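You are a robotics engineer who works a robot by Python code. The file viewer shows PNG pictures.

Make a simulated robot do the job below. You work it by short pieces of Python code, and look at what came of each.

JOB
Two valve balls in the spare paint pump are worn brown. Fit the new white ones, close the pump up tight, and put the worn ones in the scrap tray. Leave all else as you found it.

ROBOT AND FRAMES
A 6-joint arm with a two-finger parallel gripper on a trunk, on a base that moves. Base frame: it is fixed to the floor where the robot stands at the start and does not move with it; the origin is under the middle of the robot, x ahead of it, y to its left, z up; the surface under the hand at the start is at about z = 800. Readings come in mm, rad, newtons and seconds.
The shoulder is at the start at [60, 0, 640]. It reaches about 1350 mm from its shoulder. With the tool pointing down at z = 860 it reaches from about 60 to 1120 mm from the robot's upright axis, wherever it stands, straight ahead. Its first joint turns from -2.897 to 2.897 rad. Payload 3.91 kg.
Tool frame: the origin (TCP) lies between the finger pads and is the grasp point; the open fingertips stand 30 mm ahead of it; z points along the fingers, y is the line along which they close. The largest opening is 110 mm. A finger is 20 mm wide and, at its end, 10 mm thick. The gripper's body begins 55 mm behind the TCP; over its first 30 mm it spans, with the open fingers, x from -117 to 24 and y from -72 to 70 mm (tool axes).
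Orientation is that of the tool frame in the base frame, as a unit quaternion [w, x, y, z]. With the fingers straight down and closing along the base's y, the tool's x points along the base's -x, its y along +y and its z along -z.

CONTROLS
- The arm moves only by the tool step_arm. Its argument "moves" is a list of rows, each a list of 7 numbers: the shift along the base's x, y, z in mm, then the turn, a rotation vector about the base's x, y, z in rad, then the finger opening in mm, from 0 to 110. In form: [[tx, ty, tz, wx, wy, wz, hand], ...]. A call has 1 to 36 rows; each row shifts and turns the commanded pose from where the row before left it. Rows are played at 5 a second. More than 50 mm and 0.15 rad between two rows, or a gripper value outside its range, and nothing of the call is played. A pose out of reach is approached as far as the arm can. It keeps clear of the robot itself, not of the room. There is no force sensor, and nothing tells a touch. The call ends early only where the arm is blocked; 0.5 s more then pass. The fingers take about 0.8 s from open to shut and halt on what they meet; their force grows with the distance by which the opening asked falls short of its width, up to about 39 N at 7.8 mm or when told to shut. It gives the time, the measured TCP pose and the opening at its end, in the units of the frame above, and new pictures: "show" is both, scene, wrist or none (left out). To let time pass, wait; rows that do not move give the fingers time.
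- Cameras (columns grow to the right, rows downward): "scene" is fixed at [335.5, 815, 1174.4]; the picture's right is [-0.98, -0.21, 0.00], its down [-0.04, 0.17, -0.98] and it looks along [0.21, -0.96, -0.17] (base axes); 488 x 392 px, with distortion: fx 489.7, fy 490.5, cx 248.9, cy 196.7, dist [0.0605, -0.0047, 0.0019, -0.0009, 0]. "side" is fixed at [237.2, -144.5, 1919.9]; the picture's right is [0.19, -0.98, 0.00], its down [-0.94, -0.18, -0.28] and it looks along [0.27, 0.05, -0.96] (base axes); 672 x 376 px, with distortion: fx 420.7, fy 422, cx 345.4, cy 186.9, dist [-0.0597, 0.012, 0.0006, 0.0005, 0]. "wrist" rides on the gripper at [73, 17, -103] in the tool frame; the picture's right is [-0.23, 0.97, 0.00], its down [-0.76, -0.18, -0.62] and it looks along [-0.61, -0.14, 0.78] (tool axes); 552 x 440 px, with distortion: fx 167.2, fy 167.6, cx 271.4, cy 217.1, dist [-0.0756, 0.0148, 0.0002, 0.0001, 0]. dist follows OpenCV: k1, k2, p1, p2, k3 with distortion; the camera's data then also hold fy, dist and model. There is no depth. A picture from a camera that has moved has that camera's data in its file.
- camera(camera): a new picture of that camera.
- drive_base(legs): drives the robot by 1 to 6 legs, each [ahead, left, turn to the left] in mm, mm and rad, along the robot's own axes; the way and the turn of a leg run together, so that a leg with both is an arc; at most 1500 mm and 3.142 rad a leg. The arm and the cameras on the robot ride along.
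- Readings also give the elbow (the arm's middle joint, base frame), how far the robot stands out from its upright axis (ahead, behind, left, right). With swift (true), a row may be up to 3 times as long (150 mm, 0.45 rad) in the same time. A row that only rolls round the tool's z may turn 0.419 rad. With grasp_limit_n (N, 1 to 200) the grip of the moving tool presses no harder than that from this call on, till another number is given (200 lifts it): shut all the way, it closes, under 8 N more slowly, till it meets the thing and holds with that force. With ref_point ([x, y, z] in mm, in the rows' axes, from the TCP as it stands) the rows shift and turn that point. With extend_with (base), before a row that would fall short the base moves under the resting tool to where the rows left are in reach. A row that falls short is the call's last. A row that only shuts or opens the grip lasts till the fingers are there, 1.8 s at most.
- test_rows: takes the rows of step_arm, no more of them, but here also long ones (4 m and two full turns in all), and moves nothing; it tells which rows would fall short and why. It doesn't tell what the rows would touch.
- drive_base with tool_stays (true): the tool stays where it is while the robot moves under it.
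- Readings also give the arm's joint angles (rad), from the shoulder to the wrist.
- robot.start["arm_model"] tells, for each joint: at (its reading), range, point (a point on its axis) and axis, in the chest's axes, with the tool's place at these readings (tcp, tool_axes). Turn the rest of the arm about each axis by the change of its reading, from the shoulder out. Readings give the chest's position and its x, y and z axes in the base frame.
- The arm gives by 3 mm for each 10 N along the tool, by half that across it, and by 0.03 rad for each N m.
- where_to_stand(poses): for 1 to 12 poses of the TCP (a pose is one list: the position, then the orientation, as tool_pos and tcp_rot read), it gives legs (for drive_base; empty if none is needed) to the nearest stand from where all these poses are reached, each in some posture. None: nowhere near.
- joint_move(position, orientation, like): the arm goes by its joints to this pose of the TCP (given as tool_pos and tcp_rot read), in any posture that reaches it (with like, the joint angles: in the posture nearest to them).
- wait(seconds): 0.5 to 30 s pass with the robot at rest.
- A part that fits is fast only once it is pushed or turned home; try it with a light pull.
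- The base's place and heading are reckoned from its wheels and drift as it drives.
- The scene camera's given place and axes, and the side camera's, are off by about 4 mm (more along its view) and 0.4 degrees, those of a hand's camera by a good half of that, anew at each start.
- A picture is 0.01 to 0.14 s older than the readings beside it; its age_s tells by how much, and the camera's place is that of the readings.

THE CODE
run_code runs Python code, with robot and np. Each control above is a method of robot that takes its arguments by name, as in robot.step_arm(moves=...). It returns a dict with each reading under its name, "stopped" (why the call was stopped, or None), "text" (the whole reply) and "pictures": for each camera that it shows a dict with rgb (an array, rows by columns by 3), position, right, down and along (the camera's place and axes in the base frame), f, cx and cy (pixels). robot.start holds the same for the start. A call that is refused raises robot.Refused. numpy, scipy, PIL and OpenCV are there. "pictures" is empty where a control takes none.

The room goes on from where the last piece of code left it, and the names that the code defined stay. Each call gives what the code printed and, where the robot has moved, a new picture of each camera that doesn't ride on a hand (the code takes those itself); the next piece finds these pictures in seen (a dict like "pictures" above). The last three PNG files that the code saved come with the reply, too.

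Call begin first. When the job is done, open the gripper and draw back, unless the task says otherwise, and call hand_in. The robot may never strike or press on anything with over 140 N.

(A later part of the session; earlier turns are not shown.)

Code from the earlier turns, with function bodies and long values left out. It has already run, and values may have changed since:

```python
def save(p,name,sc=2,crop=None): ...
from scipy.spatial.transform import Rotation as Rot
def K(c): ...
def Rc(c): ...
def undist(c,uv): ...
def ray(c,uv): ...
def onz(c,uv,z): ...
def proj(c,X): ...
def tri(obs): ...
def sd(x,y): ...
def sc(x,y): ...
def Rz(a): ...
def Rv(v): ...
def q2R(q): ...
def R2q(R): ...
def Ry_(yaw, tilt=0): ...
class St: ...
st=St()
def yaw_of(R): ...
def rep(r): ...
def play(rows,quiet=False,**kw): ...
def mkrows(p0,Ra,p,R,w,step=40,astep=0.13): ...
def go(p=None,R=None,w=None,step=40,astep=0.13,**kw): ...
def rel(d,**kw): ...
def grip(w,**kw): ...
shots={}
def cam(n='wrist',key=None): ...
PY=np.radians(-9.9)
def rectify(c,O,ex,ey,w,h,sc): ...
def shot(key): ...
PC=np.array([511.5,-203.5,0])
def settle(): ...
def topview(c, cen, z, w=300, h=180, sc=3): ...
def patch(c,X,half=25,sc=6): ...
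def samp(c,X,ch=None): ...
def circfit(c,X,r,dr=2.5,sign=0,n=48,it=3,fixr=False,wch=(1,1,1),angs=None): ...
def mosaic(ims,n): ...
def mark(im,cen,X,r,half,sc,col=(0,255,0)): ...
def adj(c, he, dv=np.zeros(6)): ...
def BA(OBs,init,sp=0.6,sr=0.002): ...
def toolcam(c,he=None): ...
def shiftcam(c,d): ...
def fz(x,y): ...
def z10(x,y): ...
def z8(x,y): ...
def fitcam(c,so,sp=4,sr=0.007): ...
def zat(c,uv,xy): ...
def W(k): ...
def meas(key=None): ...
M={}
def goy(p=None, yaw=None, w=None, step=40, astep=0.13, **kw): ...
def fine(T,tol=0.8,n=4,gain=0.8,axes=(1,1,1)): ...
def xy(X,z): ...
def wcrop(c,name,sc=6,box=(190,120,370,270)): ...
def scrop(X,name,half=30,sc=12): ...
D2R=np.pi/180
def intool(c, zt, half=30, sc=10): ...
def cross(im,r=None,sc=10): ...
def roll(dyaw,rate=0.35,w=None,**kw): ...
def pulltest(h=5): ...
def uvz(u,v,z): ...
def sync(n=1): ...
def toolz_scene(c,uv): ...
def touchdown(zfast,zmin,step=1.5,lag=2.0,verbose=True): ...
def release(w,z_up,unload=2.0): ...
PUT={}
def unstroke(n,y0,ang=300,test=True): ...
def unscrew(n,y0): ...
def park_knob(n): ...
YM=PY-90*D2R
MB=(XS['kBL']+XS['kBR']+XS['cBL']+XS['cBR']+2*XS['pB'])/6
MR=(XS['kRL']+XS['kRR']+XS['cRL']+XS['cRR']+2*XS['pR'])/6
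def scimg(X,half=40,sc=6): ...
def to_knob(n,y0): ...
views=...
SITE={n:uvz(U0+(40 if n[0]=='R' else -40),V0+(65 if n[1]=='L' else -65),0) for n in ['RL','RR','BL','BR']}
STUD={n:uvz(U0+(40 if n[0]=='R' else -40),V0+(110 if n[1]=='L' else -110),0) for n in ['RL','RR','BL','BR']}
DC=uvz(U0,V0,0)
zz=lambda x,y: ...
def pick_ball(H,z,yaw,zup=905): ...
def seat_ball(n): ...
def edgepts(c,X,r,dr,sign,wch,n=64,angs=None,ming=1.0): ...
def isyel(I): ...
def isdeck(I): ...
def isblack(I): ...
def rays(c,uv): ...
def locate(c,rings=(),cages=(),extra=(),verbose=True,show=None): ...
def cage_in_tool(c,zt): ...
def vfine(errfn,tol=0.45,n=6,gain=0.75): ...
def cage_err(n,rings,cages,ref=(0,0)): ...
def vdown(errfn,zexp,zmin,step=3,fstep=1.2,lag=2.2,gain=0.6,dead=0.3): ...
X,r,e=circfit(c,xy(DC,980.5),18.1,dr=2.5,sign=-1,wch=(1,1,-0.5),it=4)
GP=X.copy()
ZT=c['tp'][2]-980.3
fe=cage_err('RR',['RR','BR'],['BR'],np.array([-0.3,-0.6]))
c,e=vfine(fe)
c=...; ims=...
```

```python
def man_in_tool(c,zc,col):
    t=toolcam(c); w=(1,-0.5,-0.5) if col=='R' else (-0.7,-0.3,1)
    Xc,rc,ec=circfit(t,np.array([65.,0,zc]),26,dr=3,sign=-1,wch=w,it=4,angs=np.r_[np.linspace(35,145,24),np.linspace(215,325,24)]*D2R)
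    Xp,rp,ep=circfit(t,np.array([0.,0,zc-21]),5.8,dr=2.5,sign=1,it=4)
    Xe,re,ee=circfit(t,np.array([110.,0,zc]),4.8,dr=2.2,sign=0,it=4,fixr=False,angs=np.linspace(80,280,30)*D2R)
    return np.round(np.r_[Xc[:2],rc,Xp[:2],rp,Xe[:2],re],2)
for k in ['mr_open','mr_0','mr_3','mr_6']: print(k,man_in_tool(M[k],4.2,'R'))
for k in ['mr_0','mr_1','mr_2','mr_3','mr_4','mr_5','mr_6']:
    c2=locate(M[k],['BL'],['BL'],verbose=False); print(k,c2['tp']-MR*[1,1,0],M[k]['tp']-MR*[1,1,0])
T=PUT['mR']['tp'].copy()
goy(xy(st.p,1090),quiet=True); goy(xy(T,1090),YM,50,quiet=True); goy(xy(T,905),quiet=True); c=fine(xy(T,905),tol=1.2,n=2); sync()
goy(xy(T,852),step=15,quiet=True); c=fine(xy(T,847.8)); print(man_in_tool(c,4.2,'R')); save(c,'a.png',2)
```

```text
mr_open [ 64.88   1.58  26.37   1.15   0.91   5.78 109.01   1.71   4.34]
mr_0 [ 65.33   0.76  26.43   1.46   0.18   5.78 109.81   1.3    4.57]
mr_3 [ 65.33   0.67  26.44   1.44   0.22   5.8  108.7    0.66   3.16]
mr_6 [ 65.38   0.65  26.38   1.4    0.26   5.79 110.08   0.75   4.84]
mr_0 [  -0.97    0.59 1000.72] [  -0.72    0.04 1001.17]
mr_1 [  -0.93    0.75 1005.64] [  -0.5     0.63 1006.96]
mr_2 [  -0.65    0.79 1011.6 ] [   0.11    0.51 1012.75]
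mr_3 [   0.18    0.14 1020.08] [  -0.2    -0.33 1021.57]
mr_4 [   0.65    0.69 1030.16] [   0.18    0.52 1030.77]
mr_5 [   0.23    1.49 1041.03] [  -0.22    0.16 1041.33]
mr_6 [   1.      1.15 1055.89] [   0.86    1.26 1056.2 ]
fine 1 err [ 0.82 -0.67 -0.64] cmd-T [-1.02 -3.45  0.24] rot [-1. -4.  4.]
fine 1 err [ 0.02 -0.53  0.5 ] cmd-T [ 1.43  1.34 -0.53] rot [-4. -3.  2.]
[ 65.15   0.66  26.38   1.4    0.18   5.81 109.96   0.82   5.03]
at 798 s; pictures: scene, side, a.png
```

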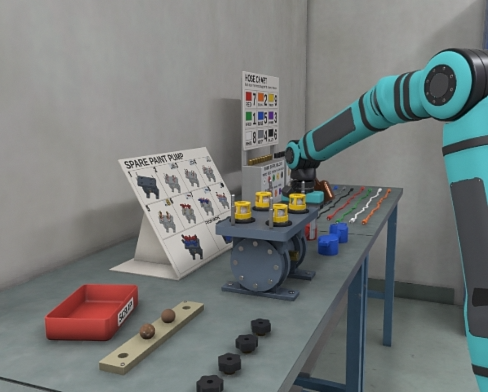

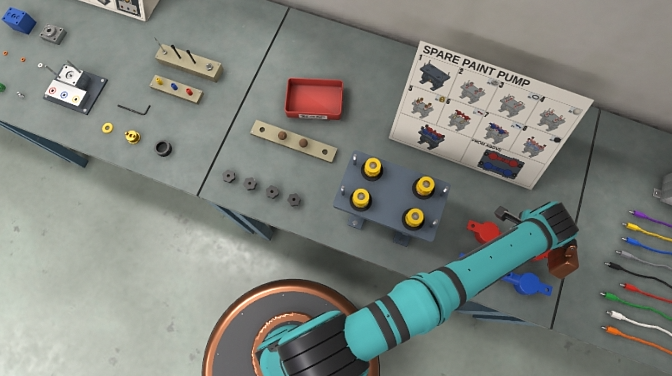

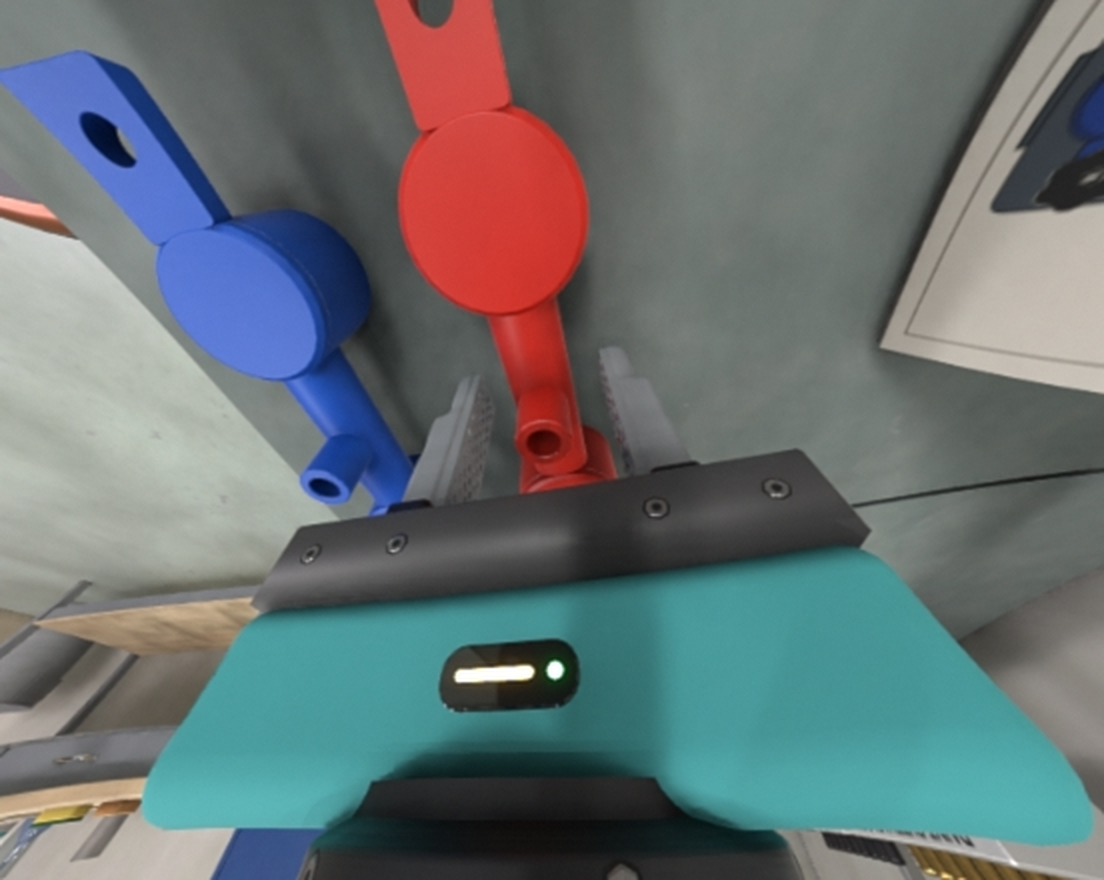

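```python
grip(0,grasp_limit_n=200); settle(); c=meas(); print(c['tp'],man_in_tool(c,4.2,'R'))
rel([0,0,15],step=5,quiet=True); goy(xy(st.p,1100),step=25,quiet=True); goy(xy(MR,1100),step=25,quiet=True); goy(xy(MR,1056),step=15,quiet=True); settle(); sync()
c=meas(); print(man_in_tool(c,4.2,'R'))
for k in ['mr_0','mr_1','mr_2','mr_3','mr_4','mr_5','mr_6']:
    c2=locate(M[k],['BL'],[],verbose=False); print(k,c2['tp']-MR*[1,1,0],np.round(Rot.from_matrix(M[k]['tR']@Ry_(YM).T).as_rotvec()*1000))
def rotfix(Rt,tol=0.0025,n=3):
    for i in range(n):
        c=meas(); a=Rot.from_matrix(c['tR']@Rt.T).as_rotvec()
        if np.abs(a).max()<tol: break
        a=np.where(np.abs(a)>tol*0.6,a,0)*0.8
        Rs=st.R.copy(); play([[0,0,0,-a[0],-a[1],-a[2],st.w]]+[[0,0,0,0,0,0,st.w]],quiet=True); st.R=Rs
    c=meas(); print('rot',np.round(Rot.from_matrix(c['tR']@Rt.T).as_rotvec()*1000,1))
rotfix(Rv([-0.002,0,0.002])@Ry_(YM))
c=meas(); c2=locate(c,['BL'],[],show='a.png'); print(c2['tp']-MR*[1,1,0]); scrop(xy(MR,1000),'b.png',40,10);
```

```text
t 798.8 pos [478.3, -539.8, 847.2] err [-1.4  -1.14 -0.07] rerr [ 1. -2.  0.] yaw -1.739 w 25.1 q [0.915, 0.182, 0.0, 1.766, 0.002, 1.187, 0.824] 
[ 477.71 -540.16  847.83] [ 65.15   0.79  26.47   1.19   0.44   5.73 110.04   0.93   4.98]
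[ 65.18   0.72  26.43   1.2    0.35   5.79 110.15   0.95   5.03]
mr_0 [  -0.82    0.62 1001.17] [-4. -1.  4.]
mr_1 [  -0.51    0.77 1006.69] [-3.  0.  3.]
mr_2 [  -0.28    0.79 1012.52] [-3.  1.  2.]
mr_3 [   0.62    0.1  1021.32] [-2.  1.  2.]
mr_4 [   0.82    0.74 1030.71] [-3.  2.  2.]
mr_5 [   0.35    1.53 1041.27] [-3. -0.  2.]
mr_6 [   1.09    1.15 1056.22] [-4.  0.  2.]
rot [-0.6 -2.2  2.1]
locate [0.95 0.92 0.02] n [23] rms 0.2
[  -1.31   -0.22 1056.42]
at 808 s; pictures: scene, side, a.png, b.png
```

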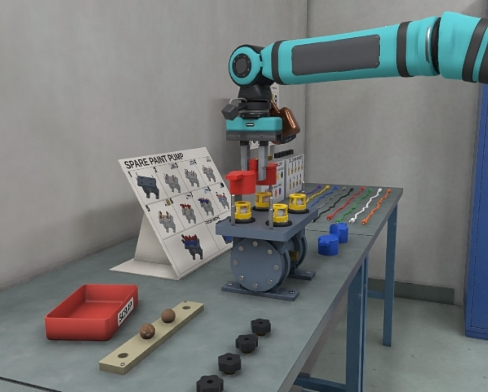

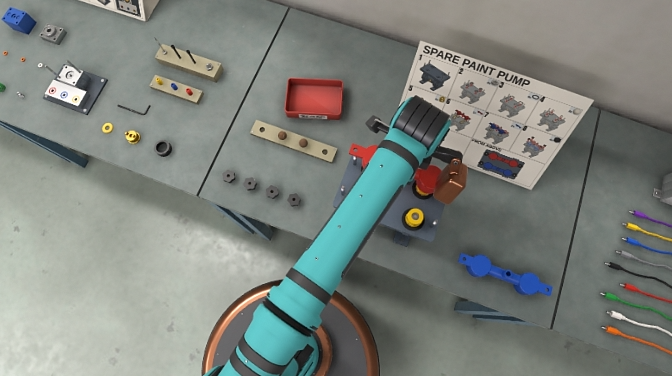

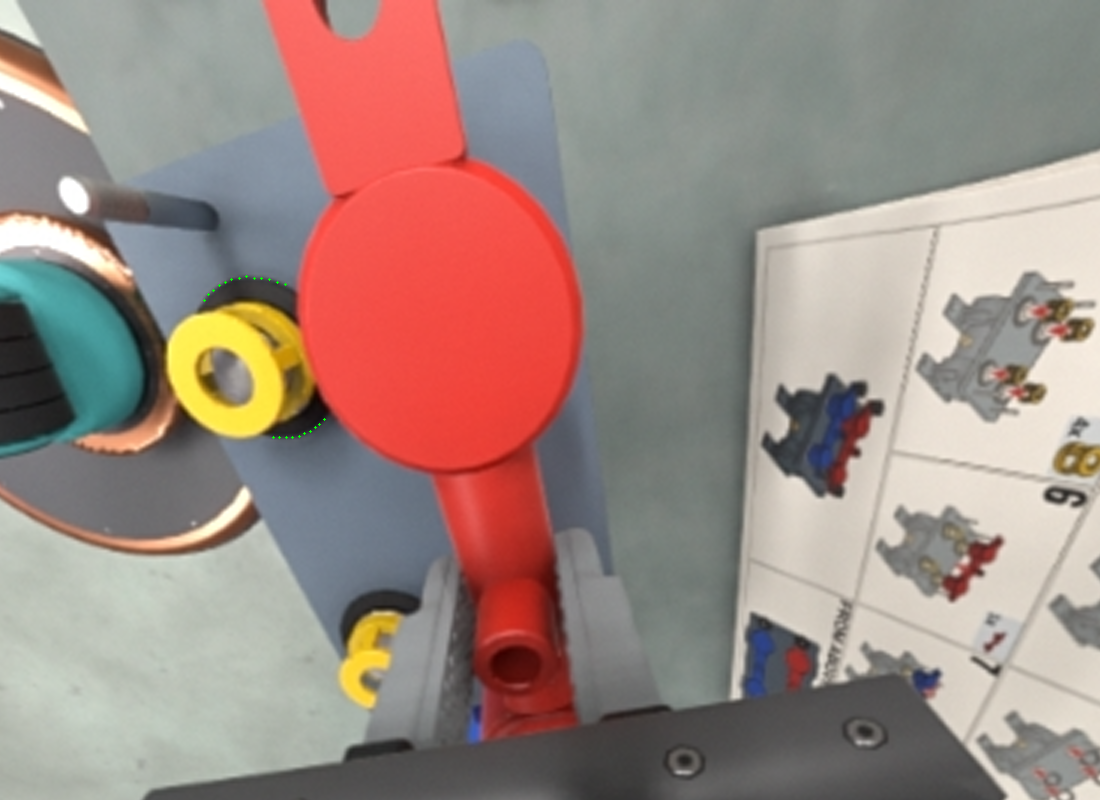

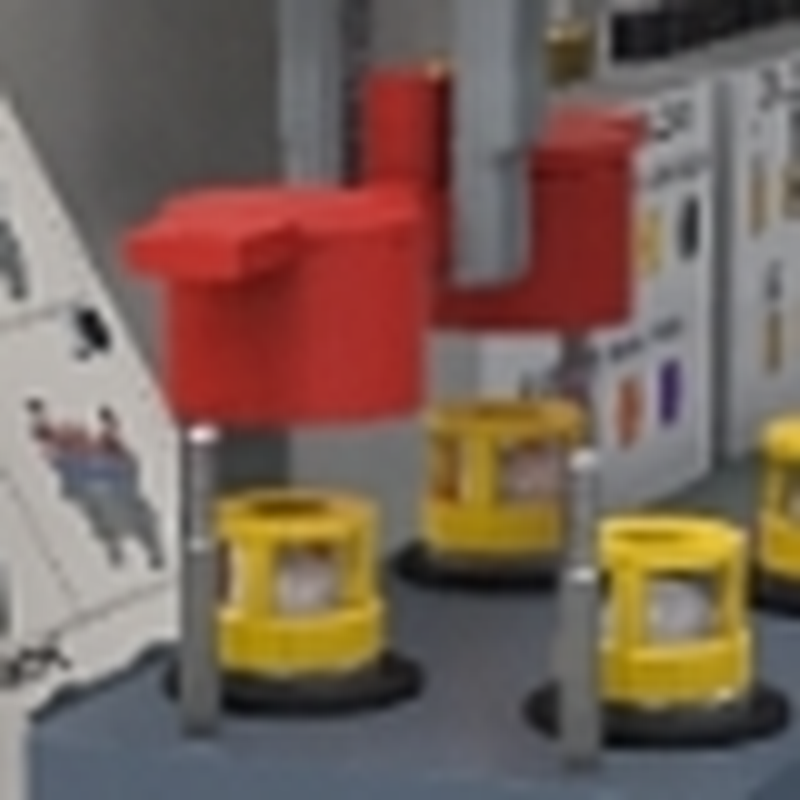

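```python
def fe(c):
    c2=locate(c,['BL'],[],verbose=False); return (c2['tp']-MR)[:2]-np.array([-0.1,0.8])
goy(xy(st.p,1044),step=6,quiet=True); settle(); c,e=vfine(fe,tol=0.5,n=4)
c=vdown(fe,1001.5,996,step=2.5,lag=2.4); print(man_in_tool(c,4.2,'R'),np.round(Rot.from_matrix(c['tR']@Ry_(YM).T).as_rotvec()*1000,1))
save(c,'a.png',2); scrop(xy(MR,990),'b.png',40,10);
```

```text
vfine 2 err [-0.2  -0.17] tcp z 1044.6
z 1040.4 lag -1.7 [ 0.55 -0.86]
z 1038.8 lag 0.1 [ 0.39 -0.6 ]
z 1036.0 lag -0.3 [ 0.13 -0.6 ]
z 1034.0 lag 0.4 [-0.07 -0.39]
z 1031.4 lag 0.4 [0.08 0.04]
z 1027.9 lag -0.9 [-0.22  0.29]
z 1026.3 lag 0.2 [-0.07  0.33]
z 1023.3 lag -0.4 [-0.23  0.16]
z 1019.9 lag -1.1 [-0.55  0.38]
z 1018.4 lag 0.3 [ 0.36 -0.41]
z 1017.0 lag 1.3 [-0.04 -0.13]
z 1013.5 lag 0.3 [-0.46  0.03]
z 1012.7 lag 2.0 [0.54 0.02]
z 1009.6 lag 1.4 [0.29 0.18]
z 1007.5 lag 1.9 [0.04 0.13]
z 1004.0 lag 0.9 [-0.31  0.19]
z 1003.5 lag 1.3 [-0.53  0.28]
z 1001.5 lag 0.6 [ 0.49 -0.34]
z 1001.5 lag 1.8 [ 0.42 -0.31]
z 1001.5 lag 3.0 [ 0.4  -0.26]
[ 65.16   0.65  26.46   1.22   0.43   5.77 109.74   0.91   4.62] [-1.9 -3.3  4.4]
at 829 s; pictures: scene, side, a.png, b.png
```

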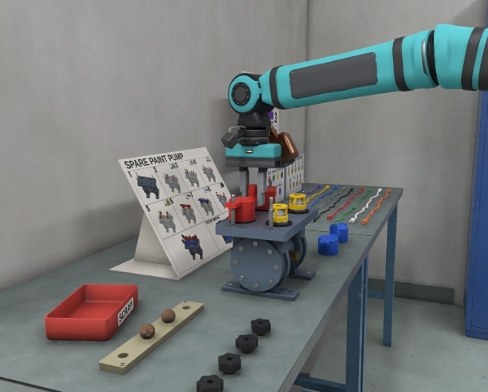

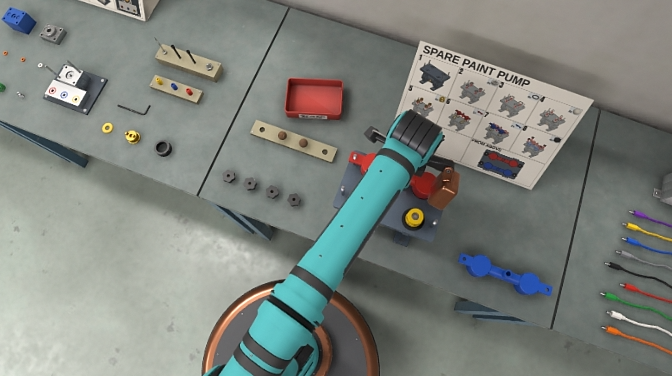

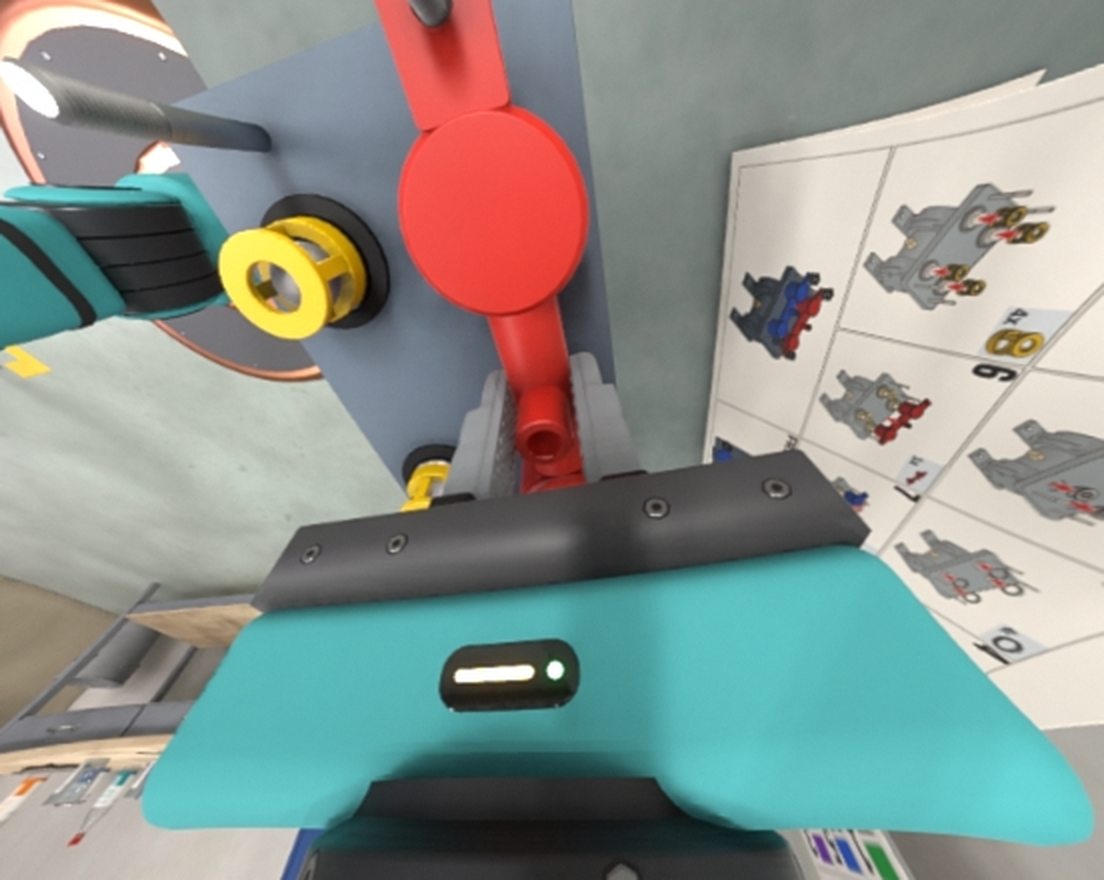

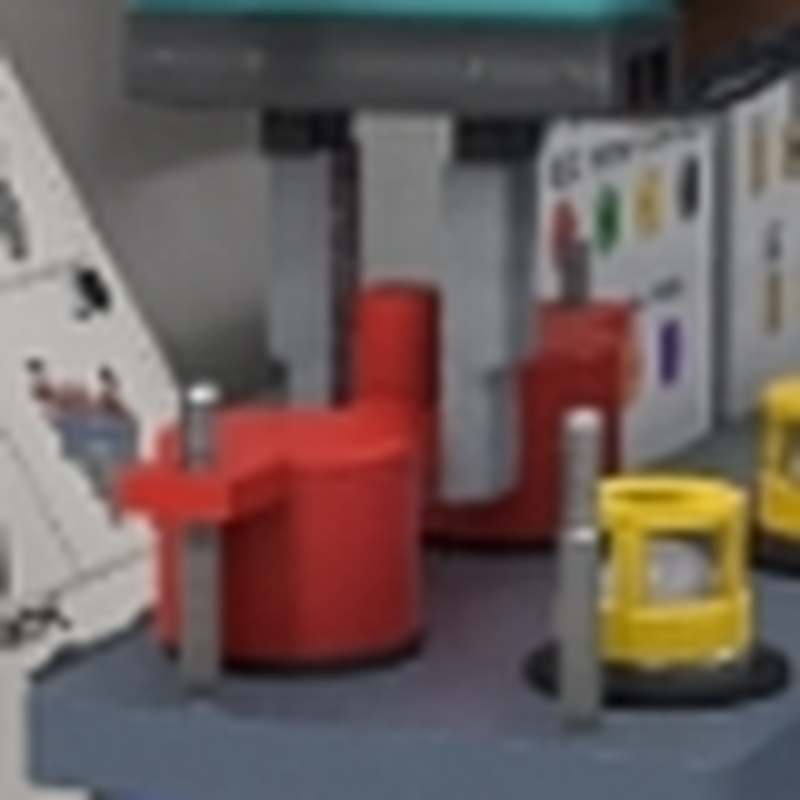

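```python
release(50,1075,unload=2.0)
goy(uvz(0,0,1075),YM,110,quiet=True); settle(); c=meas('red_on'); c2=locate(c,['BL','BR'],['BR'])
def isred(I): return (I[:,0]>90)&(I[:,0]>2*I[:,1])
def notred(I): return ~isred(I)
RA=np.r_[np.linspace(-55,55,24),np.linspace(125,235,24)]*D2R+PY
CRL,r,e=circfit(c2,xy(SITE['RL'],997),26.3,dr=2.5,sign=-1,wch=(1,-.5,-.5),it=4,angs=RA); print(CRL-SITE['RL'],r,e)
PRL,rp,e=circfit(c2,xy(MR,1018),5.8,dr=2.5,sign=1,it=4); print(PRL-MR,rp,e)
save(topview(c2,PC,997,sc=4),'a.png',1)
for k in ['mb_open','mb_0','mb_3','mb_6']: print(k,man_in_tool(M[k],5.2,'B'))
T=PUT['mB']['tp'].copy()
goy(xy(st.p,1090),quiet=True); goy(xy(T,1090),YM,50,quiet=True); goy(xy(T,905),quiet=True); c=fine(xy(T,905),tol=1.2,n=2); sync()
goy(xy(T,852),step=15,quiet=True); c=fine(xy(T,848.3)); print(man_in_tool(c,5.2,'B')); save(c,'b.png',1.5)
```

```text
locate [0.1  0.02 0.04] n [41, 43, 44] rms 0.48
[  0.22   0.76 997.  ] 26.5741233002794 0.055759820267773826
[0.46 1.29 8.13] 5.730709256549778 0.09567950449791097
mb_open [ 63.91   1.13  26.59  -0.79   0.72   5.84 107.91   0.97   4.09]
mb_0 [ 64.93   0.6   26.38   1.02   0.11   5.77 109.29   0.66   4.5 ]
mb_3 [ 64.92   0.56  26.38   1.     0.1    5.77 108.14   0.6    3.02]
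mb_6 [ 64.94   0.51  26.37   1.06   0.18   5.76 109.88   0.54   5.06]
fine 2 err [0.67 0.7  0.23] cmd-T [3.38 4.47 1.28] rot [-4.  1. -2.]
fine 3 err [-0.16  0.64 -0.4 ] cmd-T [-0.77 -2.27 -0.43] rot [-4. -0. -3.]
[ 64.12   0.18  26.67  -0.5   -0.19   5.84 109.4    0.06   5.06]
at 844 s; pictures: scene, side, a.png, b.png
```

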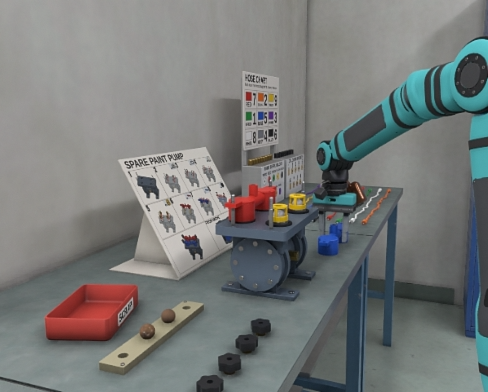

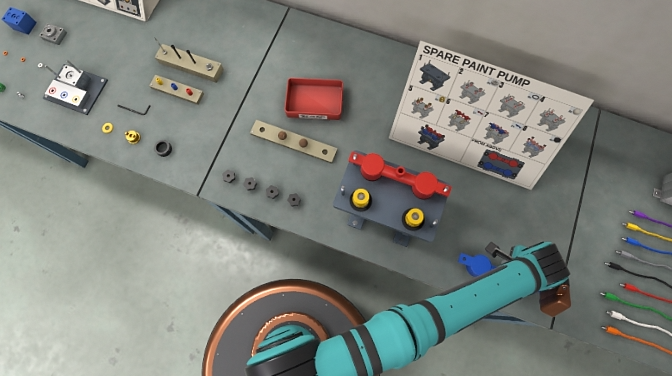

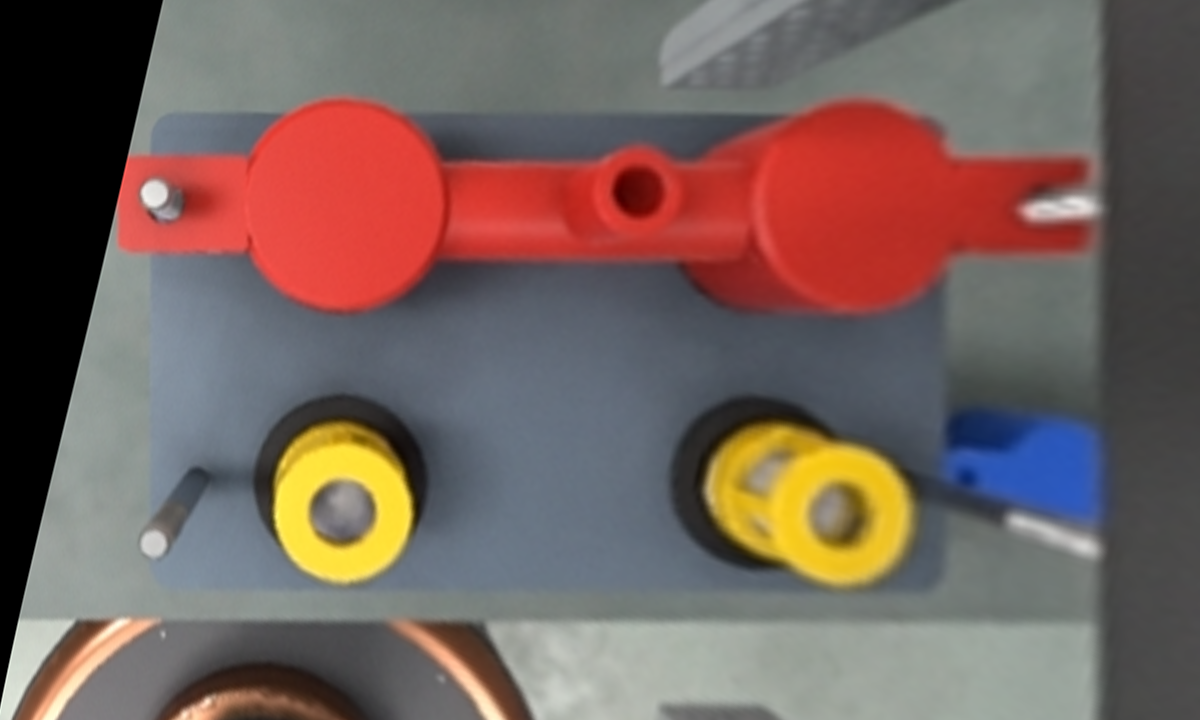

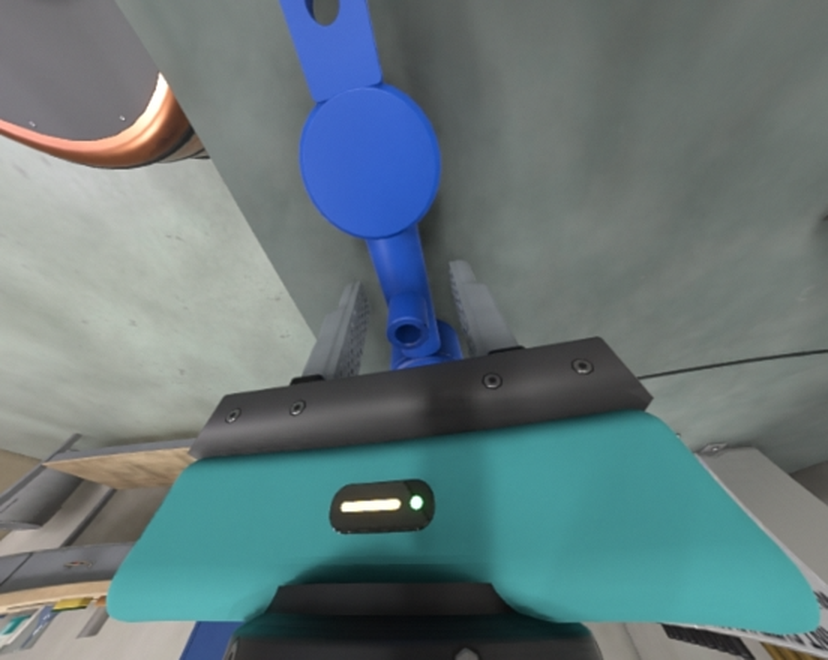

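```python
grip(0,grasp_limit_n=200); settle(); c=meas(); print(c['tp'],man_in_tool(c,5.2,'B'))
rel([0,0,15],step=5,quiet=True); goy(xy(st.p,1100),step=25,quiet=True); goy(xy(MB,1100),step=25,quiet=True); goy(xy(MB,1056),step=15,quiet=True); settle(); sync()
c=meas(); print(man_in_tool(c,5.2,'B'),man_in_tool(c,4.2,'B'))
def anyI(I): return np.ones(len(I),bool)
def redlm(X): return [(X,26.4,-1,(1,-.5,-.5),isred,notred)]
for k in ['mb_0','mb_1','mb_2','mb_3','mb_4','mb_5','mb_6']:
    c2=locate(M[k],[],[],extra=redlm(xy(SITE['RL'],996)),verbose=False); print(k,c2['tp']-MB*[1,1,0],M[k]['tp']-MB*[1,1,0],np.round(Rot.from_matrix(M[k]['tR']@Ry_(YM).T).as_rotvec()*1000))
rotfix(Rv([-0.001,0.001,0.0])@Ry_(YM))
c=meas(); c2=locate(c,[],[],extra=redlm(CRL),show='a.png'); print(c2['tp']-MB*[1,1,0]); scrop(xy(MB,1000),'b.png',40,10);
```

```text
t 844.4 pos [389.3, -526.3, 848.7] err [0.91 3.18 0.83] rerr [-1.  2. -3.] yaw -1.746 w 25.3 q [1.012, 0.084, 0.0, 1.888, -0.003, 1.166, 0.735] 
[ 388.91 -525.74  848.1 ] [ 63.95   0.49  26.55  -0.4    0.09   5.79 109.1    0.42   5.07]
[ 63.97   0.41  26.53  -0.37   0.01   5.8  109.11   0.36   5.04] [ 64.05   0.56  26.29   0.46   0.2    5.74 108.77   0.51   4.99]
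mb_0 [   0.63   -0.33 1001.91] [  -1.09   -0.62 1002.6 ] [-3.  2. -2.]
mb_1 [   0.62    0.01 1006.35] [  -0.56   -0.4  1007.52] [-0.  0. -1.]
mb_2 [   1.16   -0.05 1012.73] [   0.84   -0.4  1013.17] [-1.  1. -2.]
mb_3 [   1.17   -0.44 1021.44] [  -0.71   -0.93 1023.16] [-0.  2. -1.]
mb_4 [   1.78   -1.06 1031.71] [   1.27   -1.36 1033.03] [-1.  2. -1.]
mb_5 [   0.98   -0.35 1041.55] [   0.18   -0.55 1043.06] [-1.  1. -1.]
mb_6 [   0.71   -0.97 1056.06] [  -0.18   -1.21 1058.26] [-1.  1. -2.]
rot [-1.9  2.  -2.2]
locate [ 0.55  0.74 -0.55] n [37] rms 0.2
[   1.67    4.41 1055.69]
at 853 s; pictures: scene, side, a.png, b.png
```

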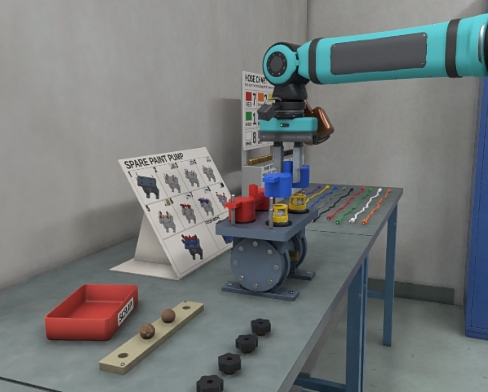

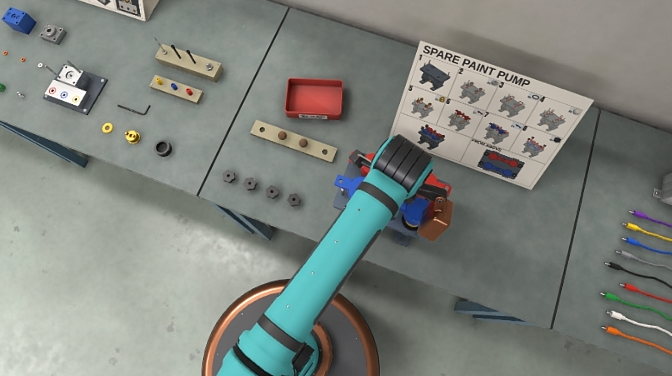

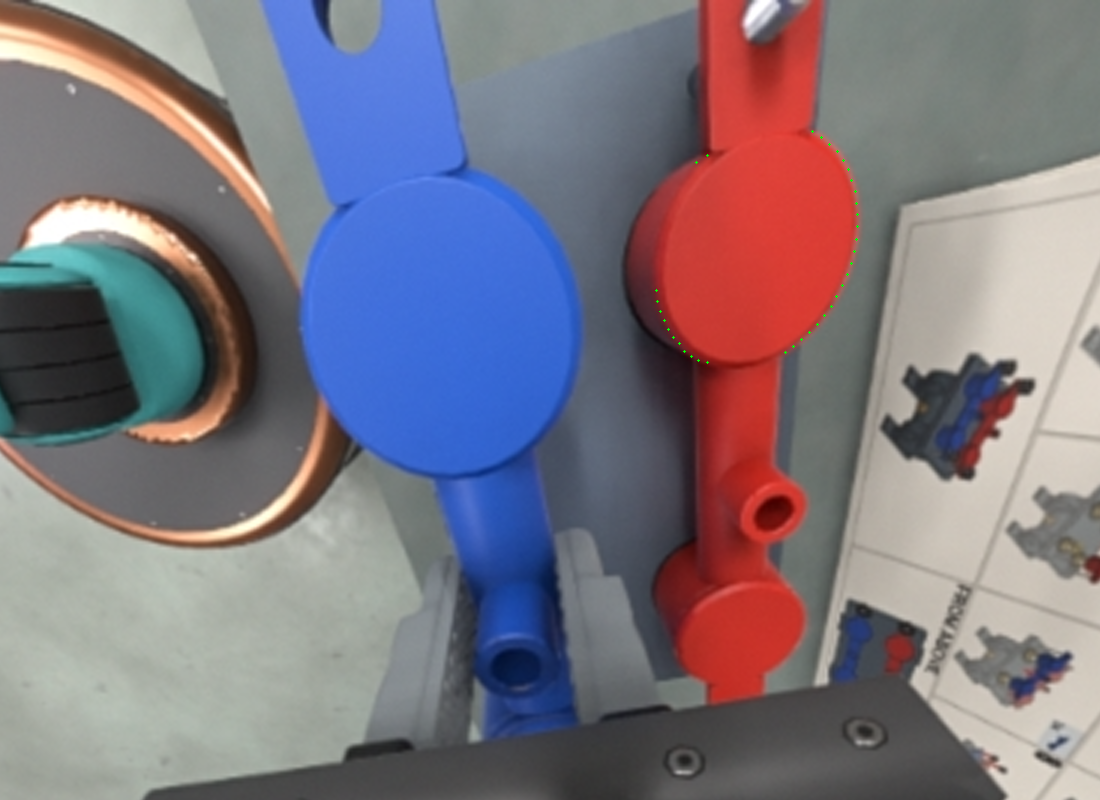

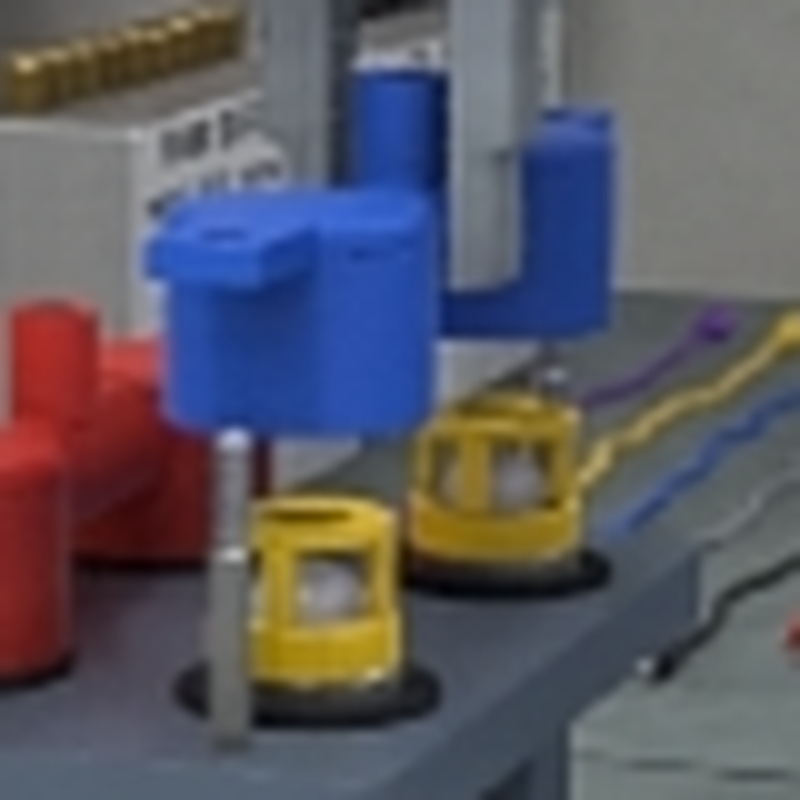

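```python
def fe(c):
    c2=locate(c,[],[],extra=redlm(CRL),verbose=False); return (c2['tp']-MB)[:2]-np.array([0.6,0.9])
c,e=vfine(fe,tol=0.8,n=4)
goy(xy(st.p,1045),step=6,quiet=True); settle(); c,e=vfine(fe,tol=0.5,n=4); print(c['tp']-MB*[1,1,0]); rotfix(Rv([-0.001,0.001,0.0])@Ry_(YM))
c=vdown(fe,1002,996,step=2.5,lag=2.6); print(man_in_tool(c,4.2,'B'),np.round(Rot.from_matrix(c['tR']@Ry_(YM).T).as_rotvec()*1000,1))
save(c,'a.png',2); scrop(xy(MB,990),'b.png',40,10);
```

```text
vfine 1 err [0.61 0.66] tcp z 1057.2
vfine 2 err [-0.41 -0.32] tcp z 1044.7
[  -1.24    0.6  1044.7 ]
rot [ 0.3 -4.8 -2.2]
z 1043.3 lag -0.3 [-0.95 -0.6 ]
z 1040.5 lag -0.4 [0.73 0.13]
z 1037.5 lag -0.7 [0.73 0.33]
z 1034.6 lag -1.0 [-0.11 -0.28]
z 1032.5 lag -0.2 [-0.41 -0.24]
z 1030.7 lag 0.7 [ 0.62 -0.65]
z 1027.9 lag 0.4 [ 0.57 -0.49]
z 1025.9 lag 0.7 [-0.76  0.64]
z 1023.3 lag 0.3 [0.2  0.26]
z 1021.8 lag 1.1 [ 0.11 -0.29]
z 1017.8 lag -0.4 [-0.08  0.08]
z 1015.6 lag -0.0 [-0.09  0.35]
z 1013.8 lag 0.7 [-0.05 -0.33]
z 1011.1 lag 0.4 [-0.15 -0.  ]
z 1007.4 lag -0.9 [-0.15 -0.41]
z 1004.7 lag -1.1 [-0.2  -0.86]
z 1004.3 lag 0.0 [-0.33  0.41]
z 1004.2 lag 1.3 [-0.54  0.53]
z 1004.6 lag 2.9 [-0.98  0.72]
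[ 64.04   0.59  26.27   0.49   0.25   5.74 108.86   0.63   5.19] [-3.8 -4.6  1.3]
at 875 s; pictures: scene, side, a.png, b.png
```

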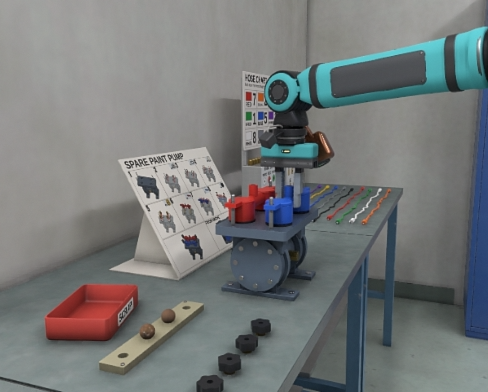

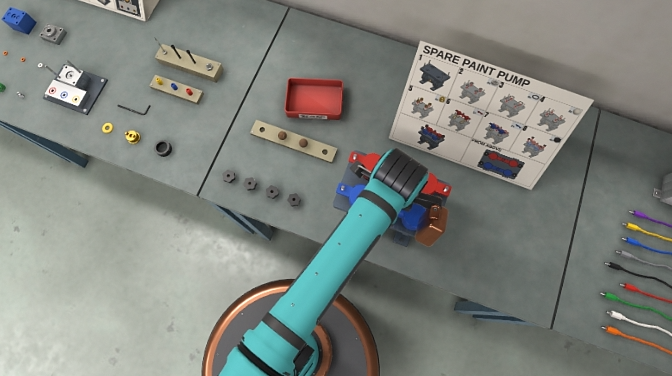

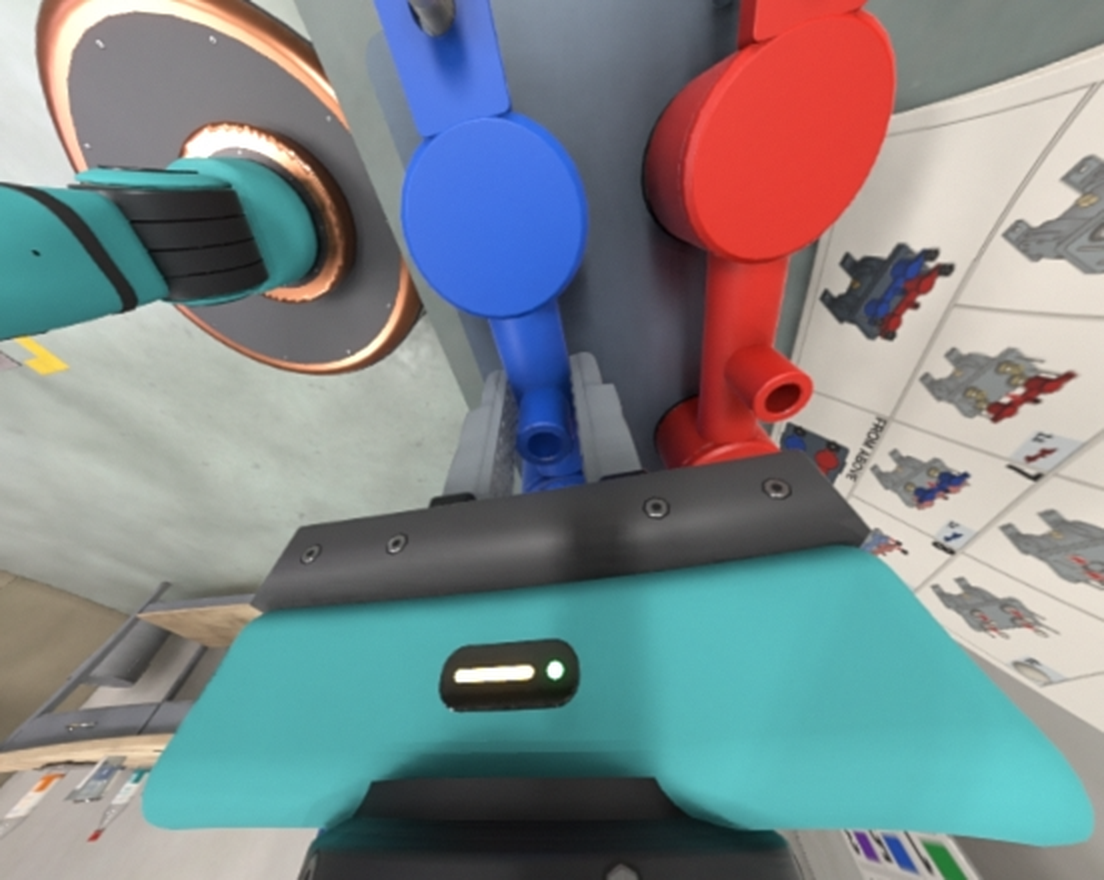

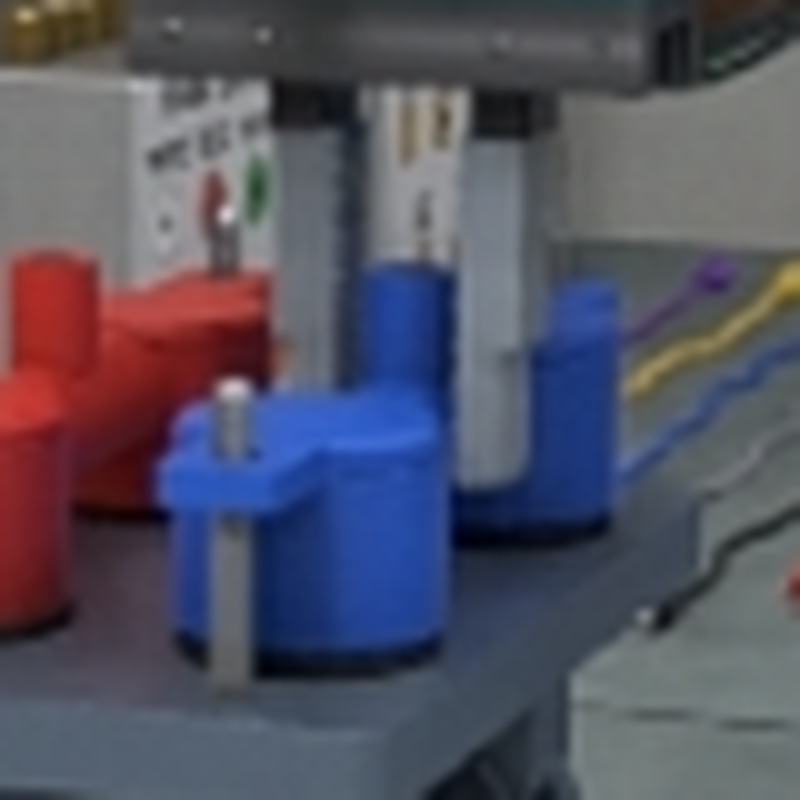

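```python
rel([0,0,3.5],quiet=True); settle()
def fe(c):
    c2=locate(c,[],[],extra=redlm(CRL),verbose=False); return (c2['tp']-MB)[:2]-np.array([1.0,0.7])
rotfix(Rv([-0.001,0.001,0.0])@Ry_(YM))
c,e=vfine(fe,tol=0.4,n=5); print(c['tp']-MB*[1,1,0]); i1=scimg(xy(MB,990),40,10)
c=vdown(fe,1002,996,step=1.2,lag=2.6); print(man_in_tool(c,4.2,'B'),np.round(Rot.from_matrix(c['tR']@Ry_(YM).T).as_rotvec()*1000,1))
save(np.hstack([i1,scimg(xy(MB,990),40,10)]),'b.png',1)
```

```text
rot [-1.1  3.5  1. ]
vfine 3 err [-0.33  0.34] tcp z 1006.2
[  -0.74    1.15 1006.17]
z 1004.9 lag -0.1 [ 0.56 -0.12]
z 1003.7 lag 0.0 [0.01 0.45]
z 1002.2 lag -0.3 [-0.07  0.44]
z 1002.5 lag 1.2 [-0.31  0.49]
z 1001.9 lag 1.8 [0.05 0.26]
z 1001.9 lag 3.0 [0.11 0.26]
[ 64.07   0.57  26.26   0.48   0.16   5.72 108.1    0.49   4.46] [-2.5  4.  -1.4]
at 885 s; pictures: scene, side, b.png
```

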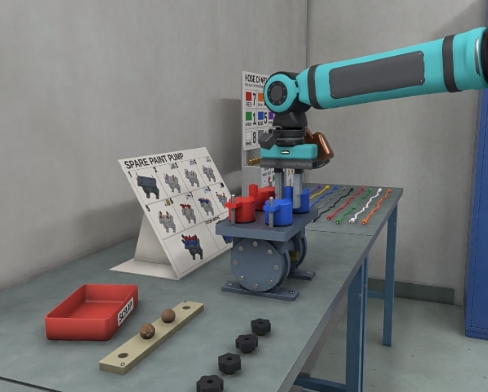

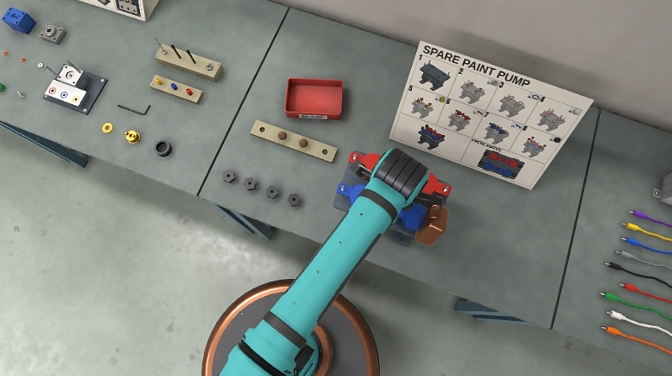

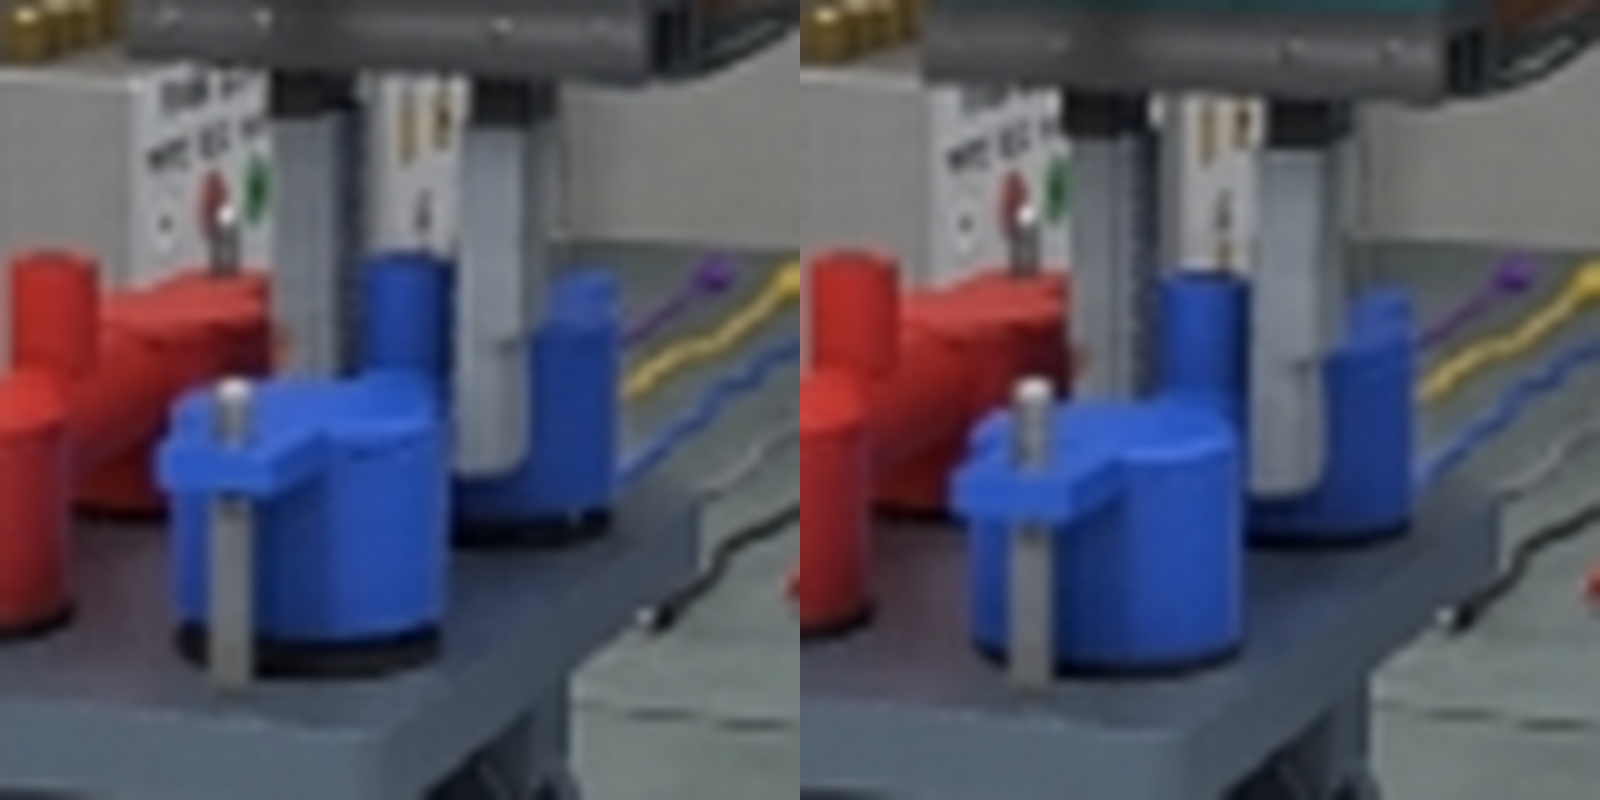

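```python
release(50,1080,unload=2.2)
views2=[('s1',uvz(0,50,1070),PY-90*D2R),('s2',uvz(0,-50,1070),PY-90*D2R),('s3',uvz(70,-90,1065),PY),('s4',uvz(40,90,1065),PY),('s5',uvz(0,-50,1070),PY+90*D2R),('s6',uvz(0,60,1070),PY+90*D2R)]
for k,p,y in views2:
    goy(p,y,110,quiet=True); settle(); c=meas(k); shots[k]=c
ims=[];obs4=[]
for n in ['RL','RR','BL','BR']:
    for k,_,_ in views2:
        X=xy(STUD[n],1013); c=M[k]; im=patch(c,X,10,10); ims.append(cross(im,3))
save(mosaic(ims,6),'a.png',1)
save(mosaic([topview(M[k],PC,997,sc=2.4) for k,_,_ in views2],2),'b.png',1)
```

```text
at 904 s; pictures: scene, side, a.png, b.png
```

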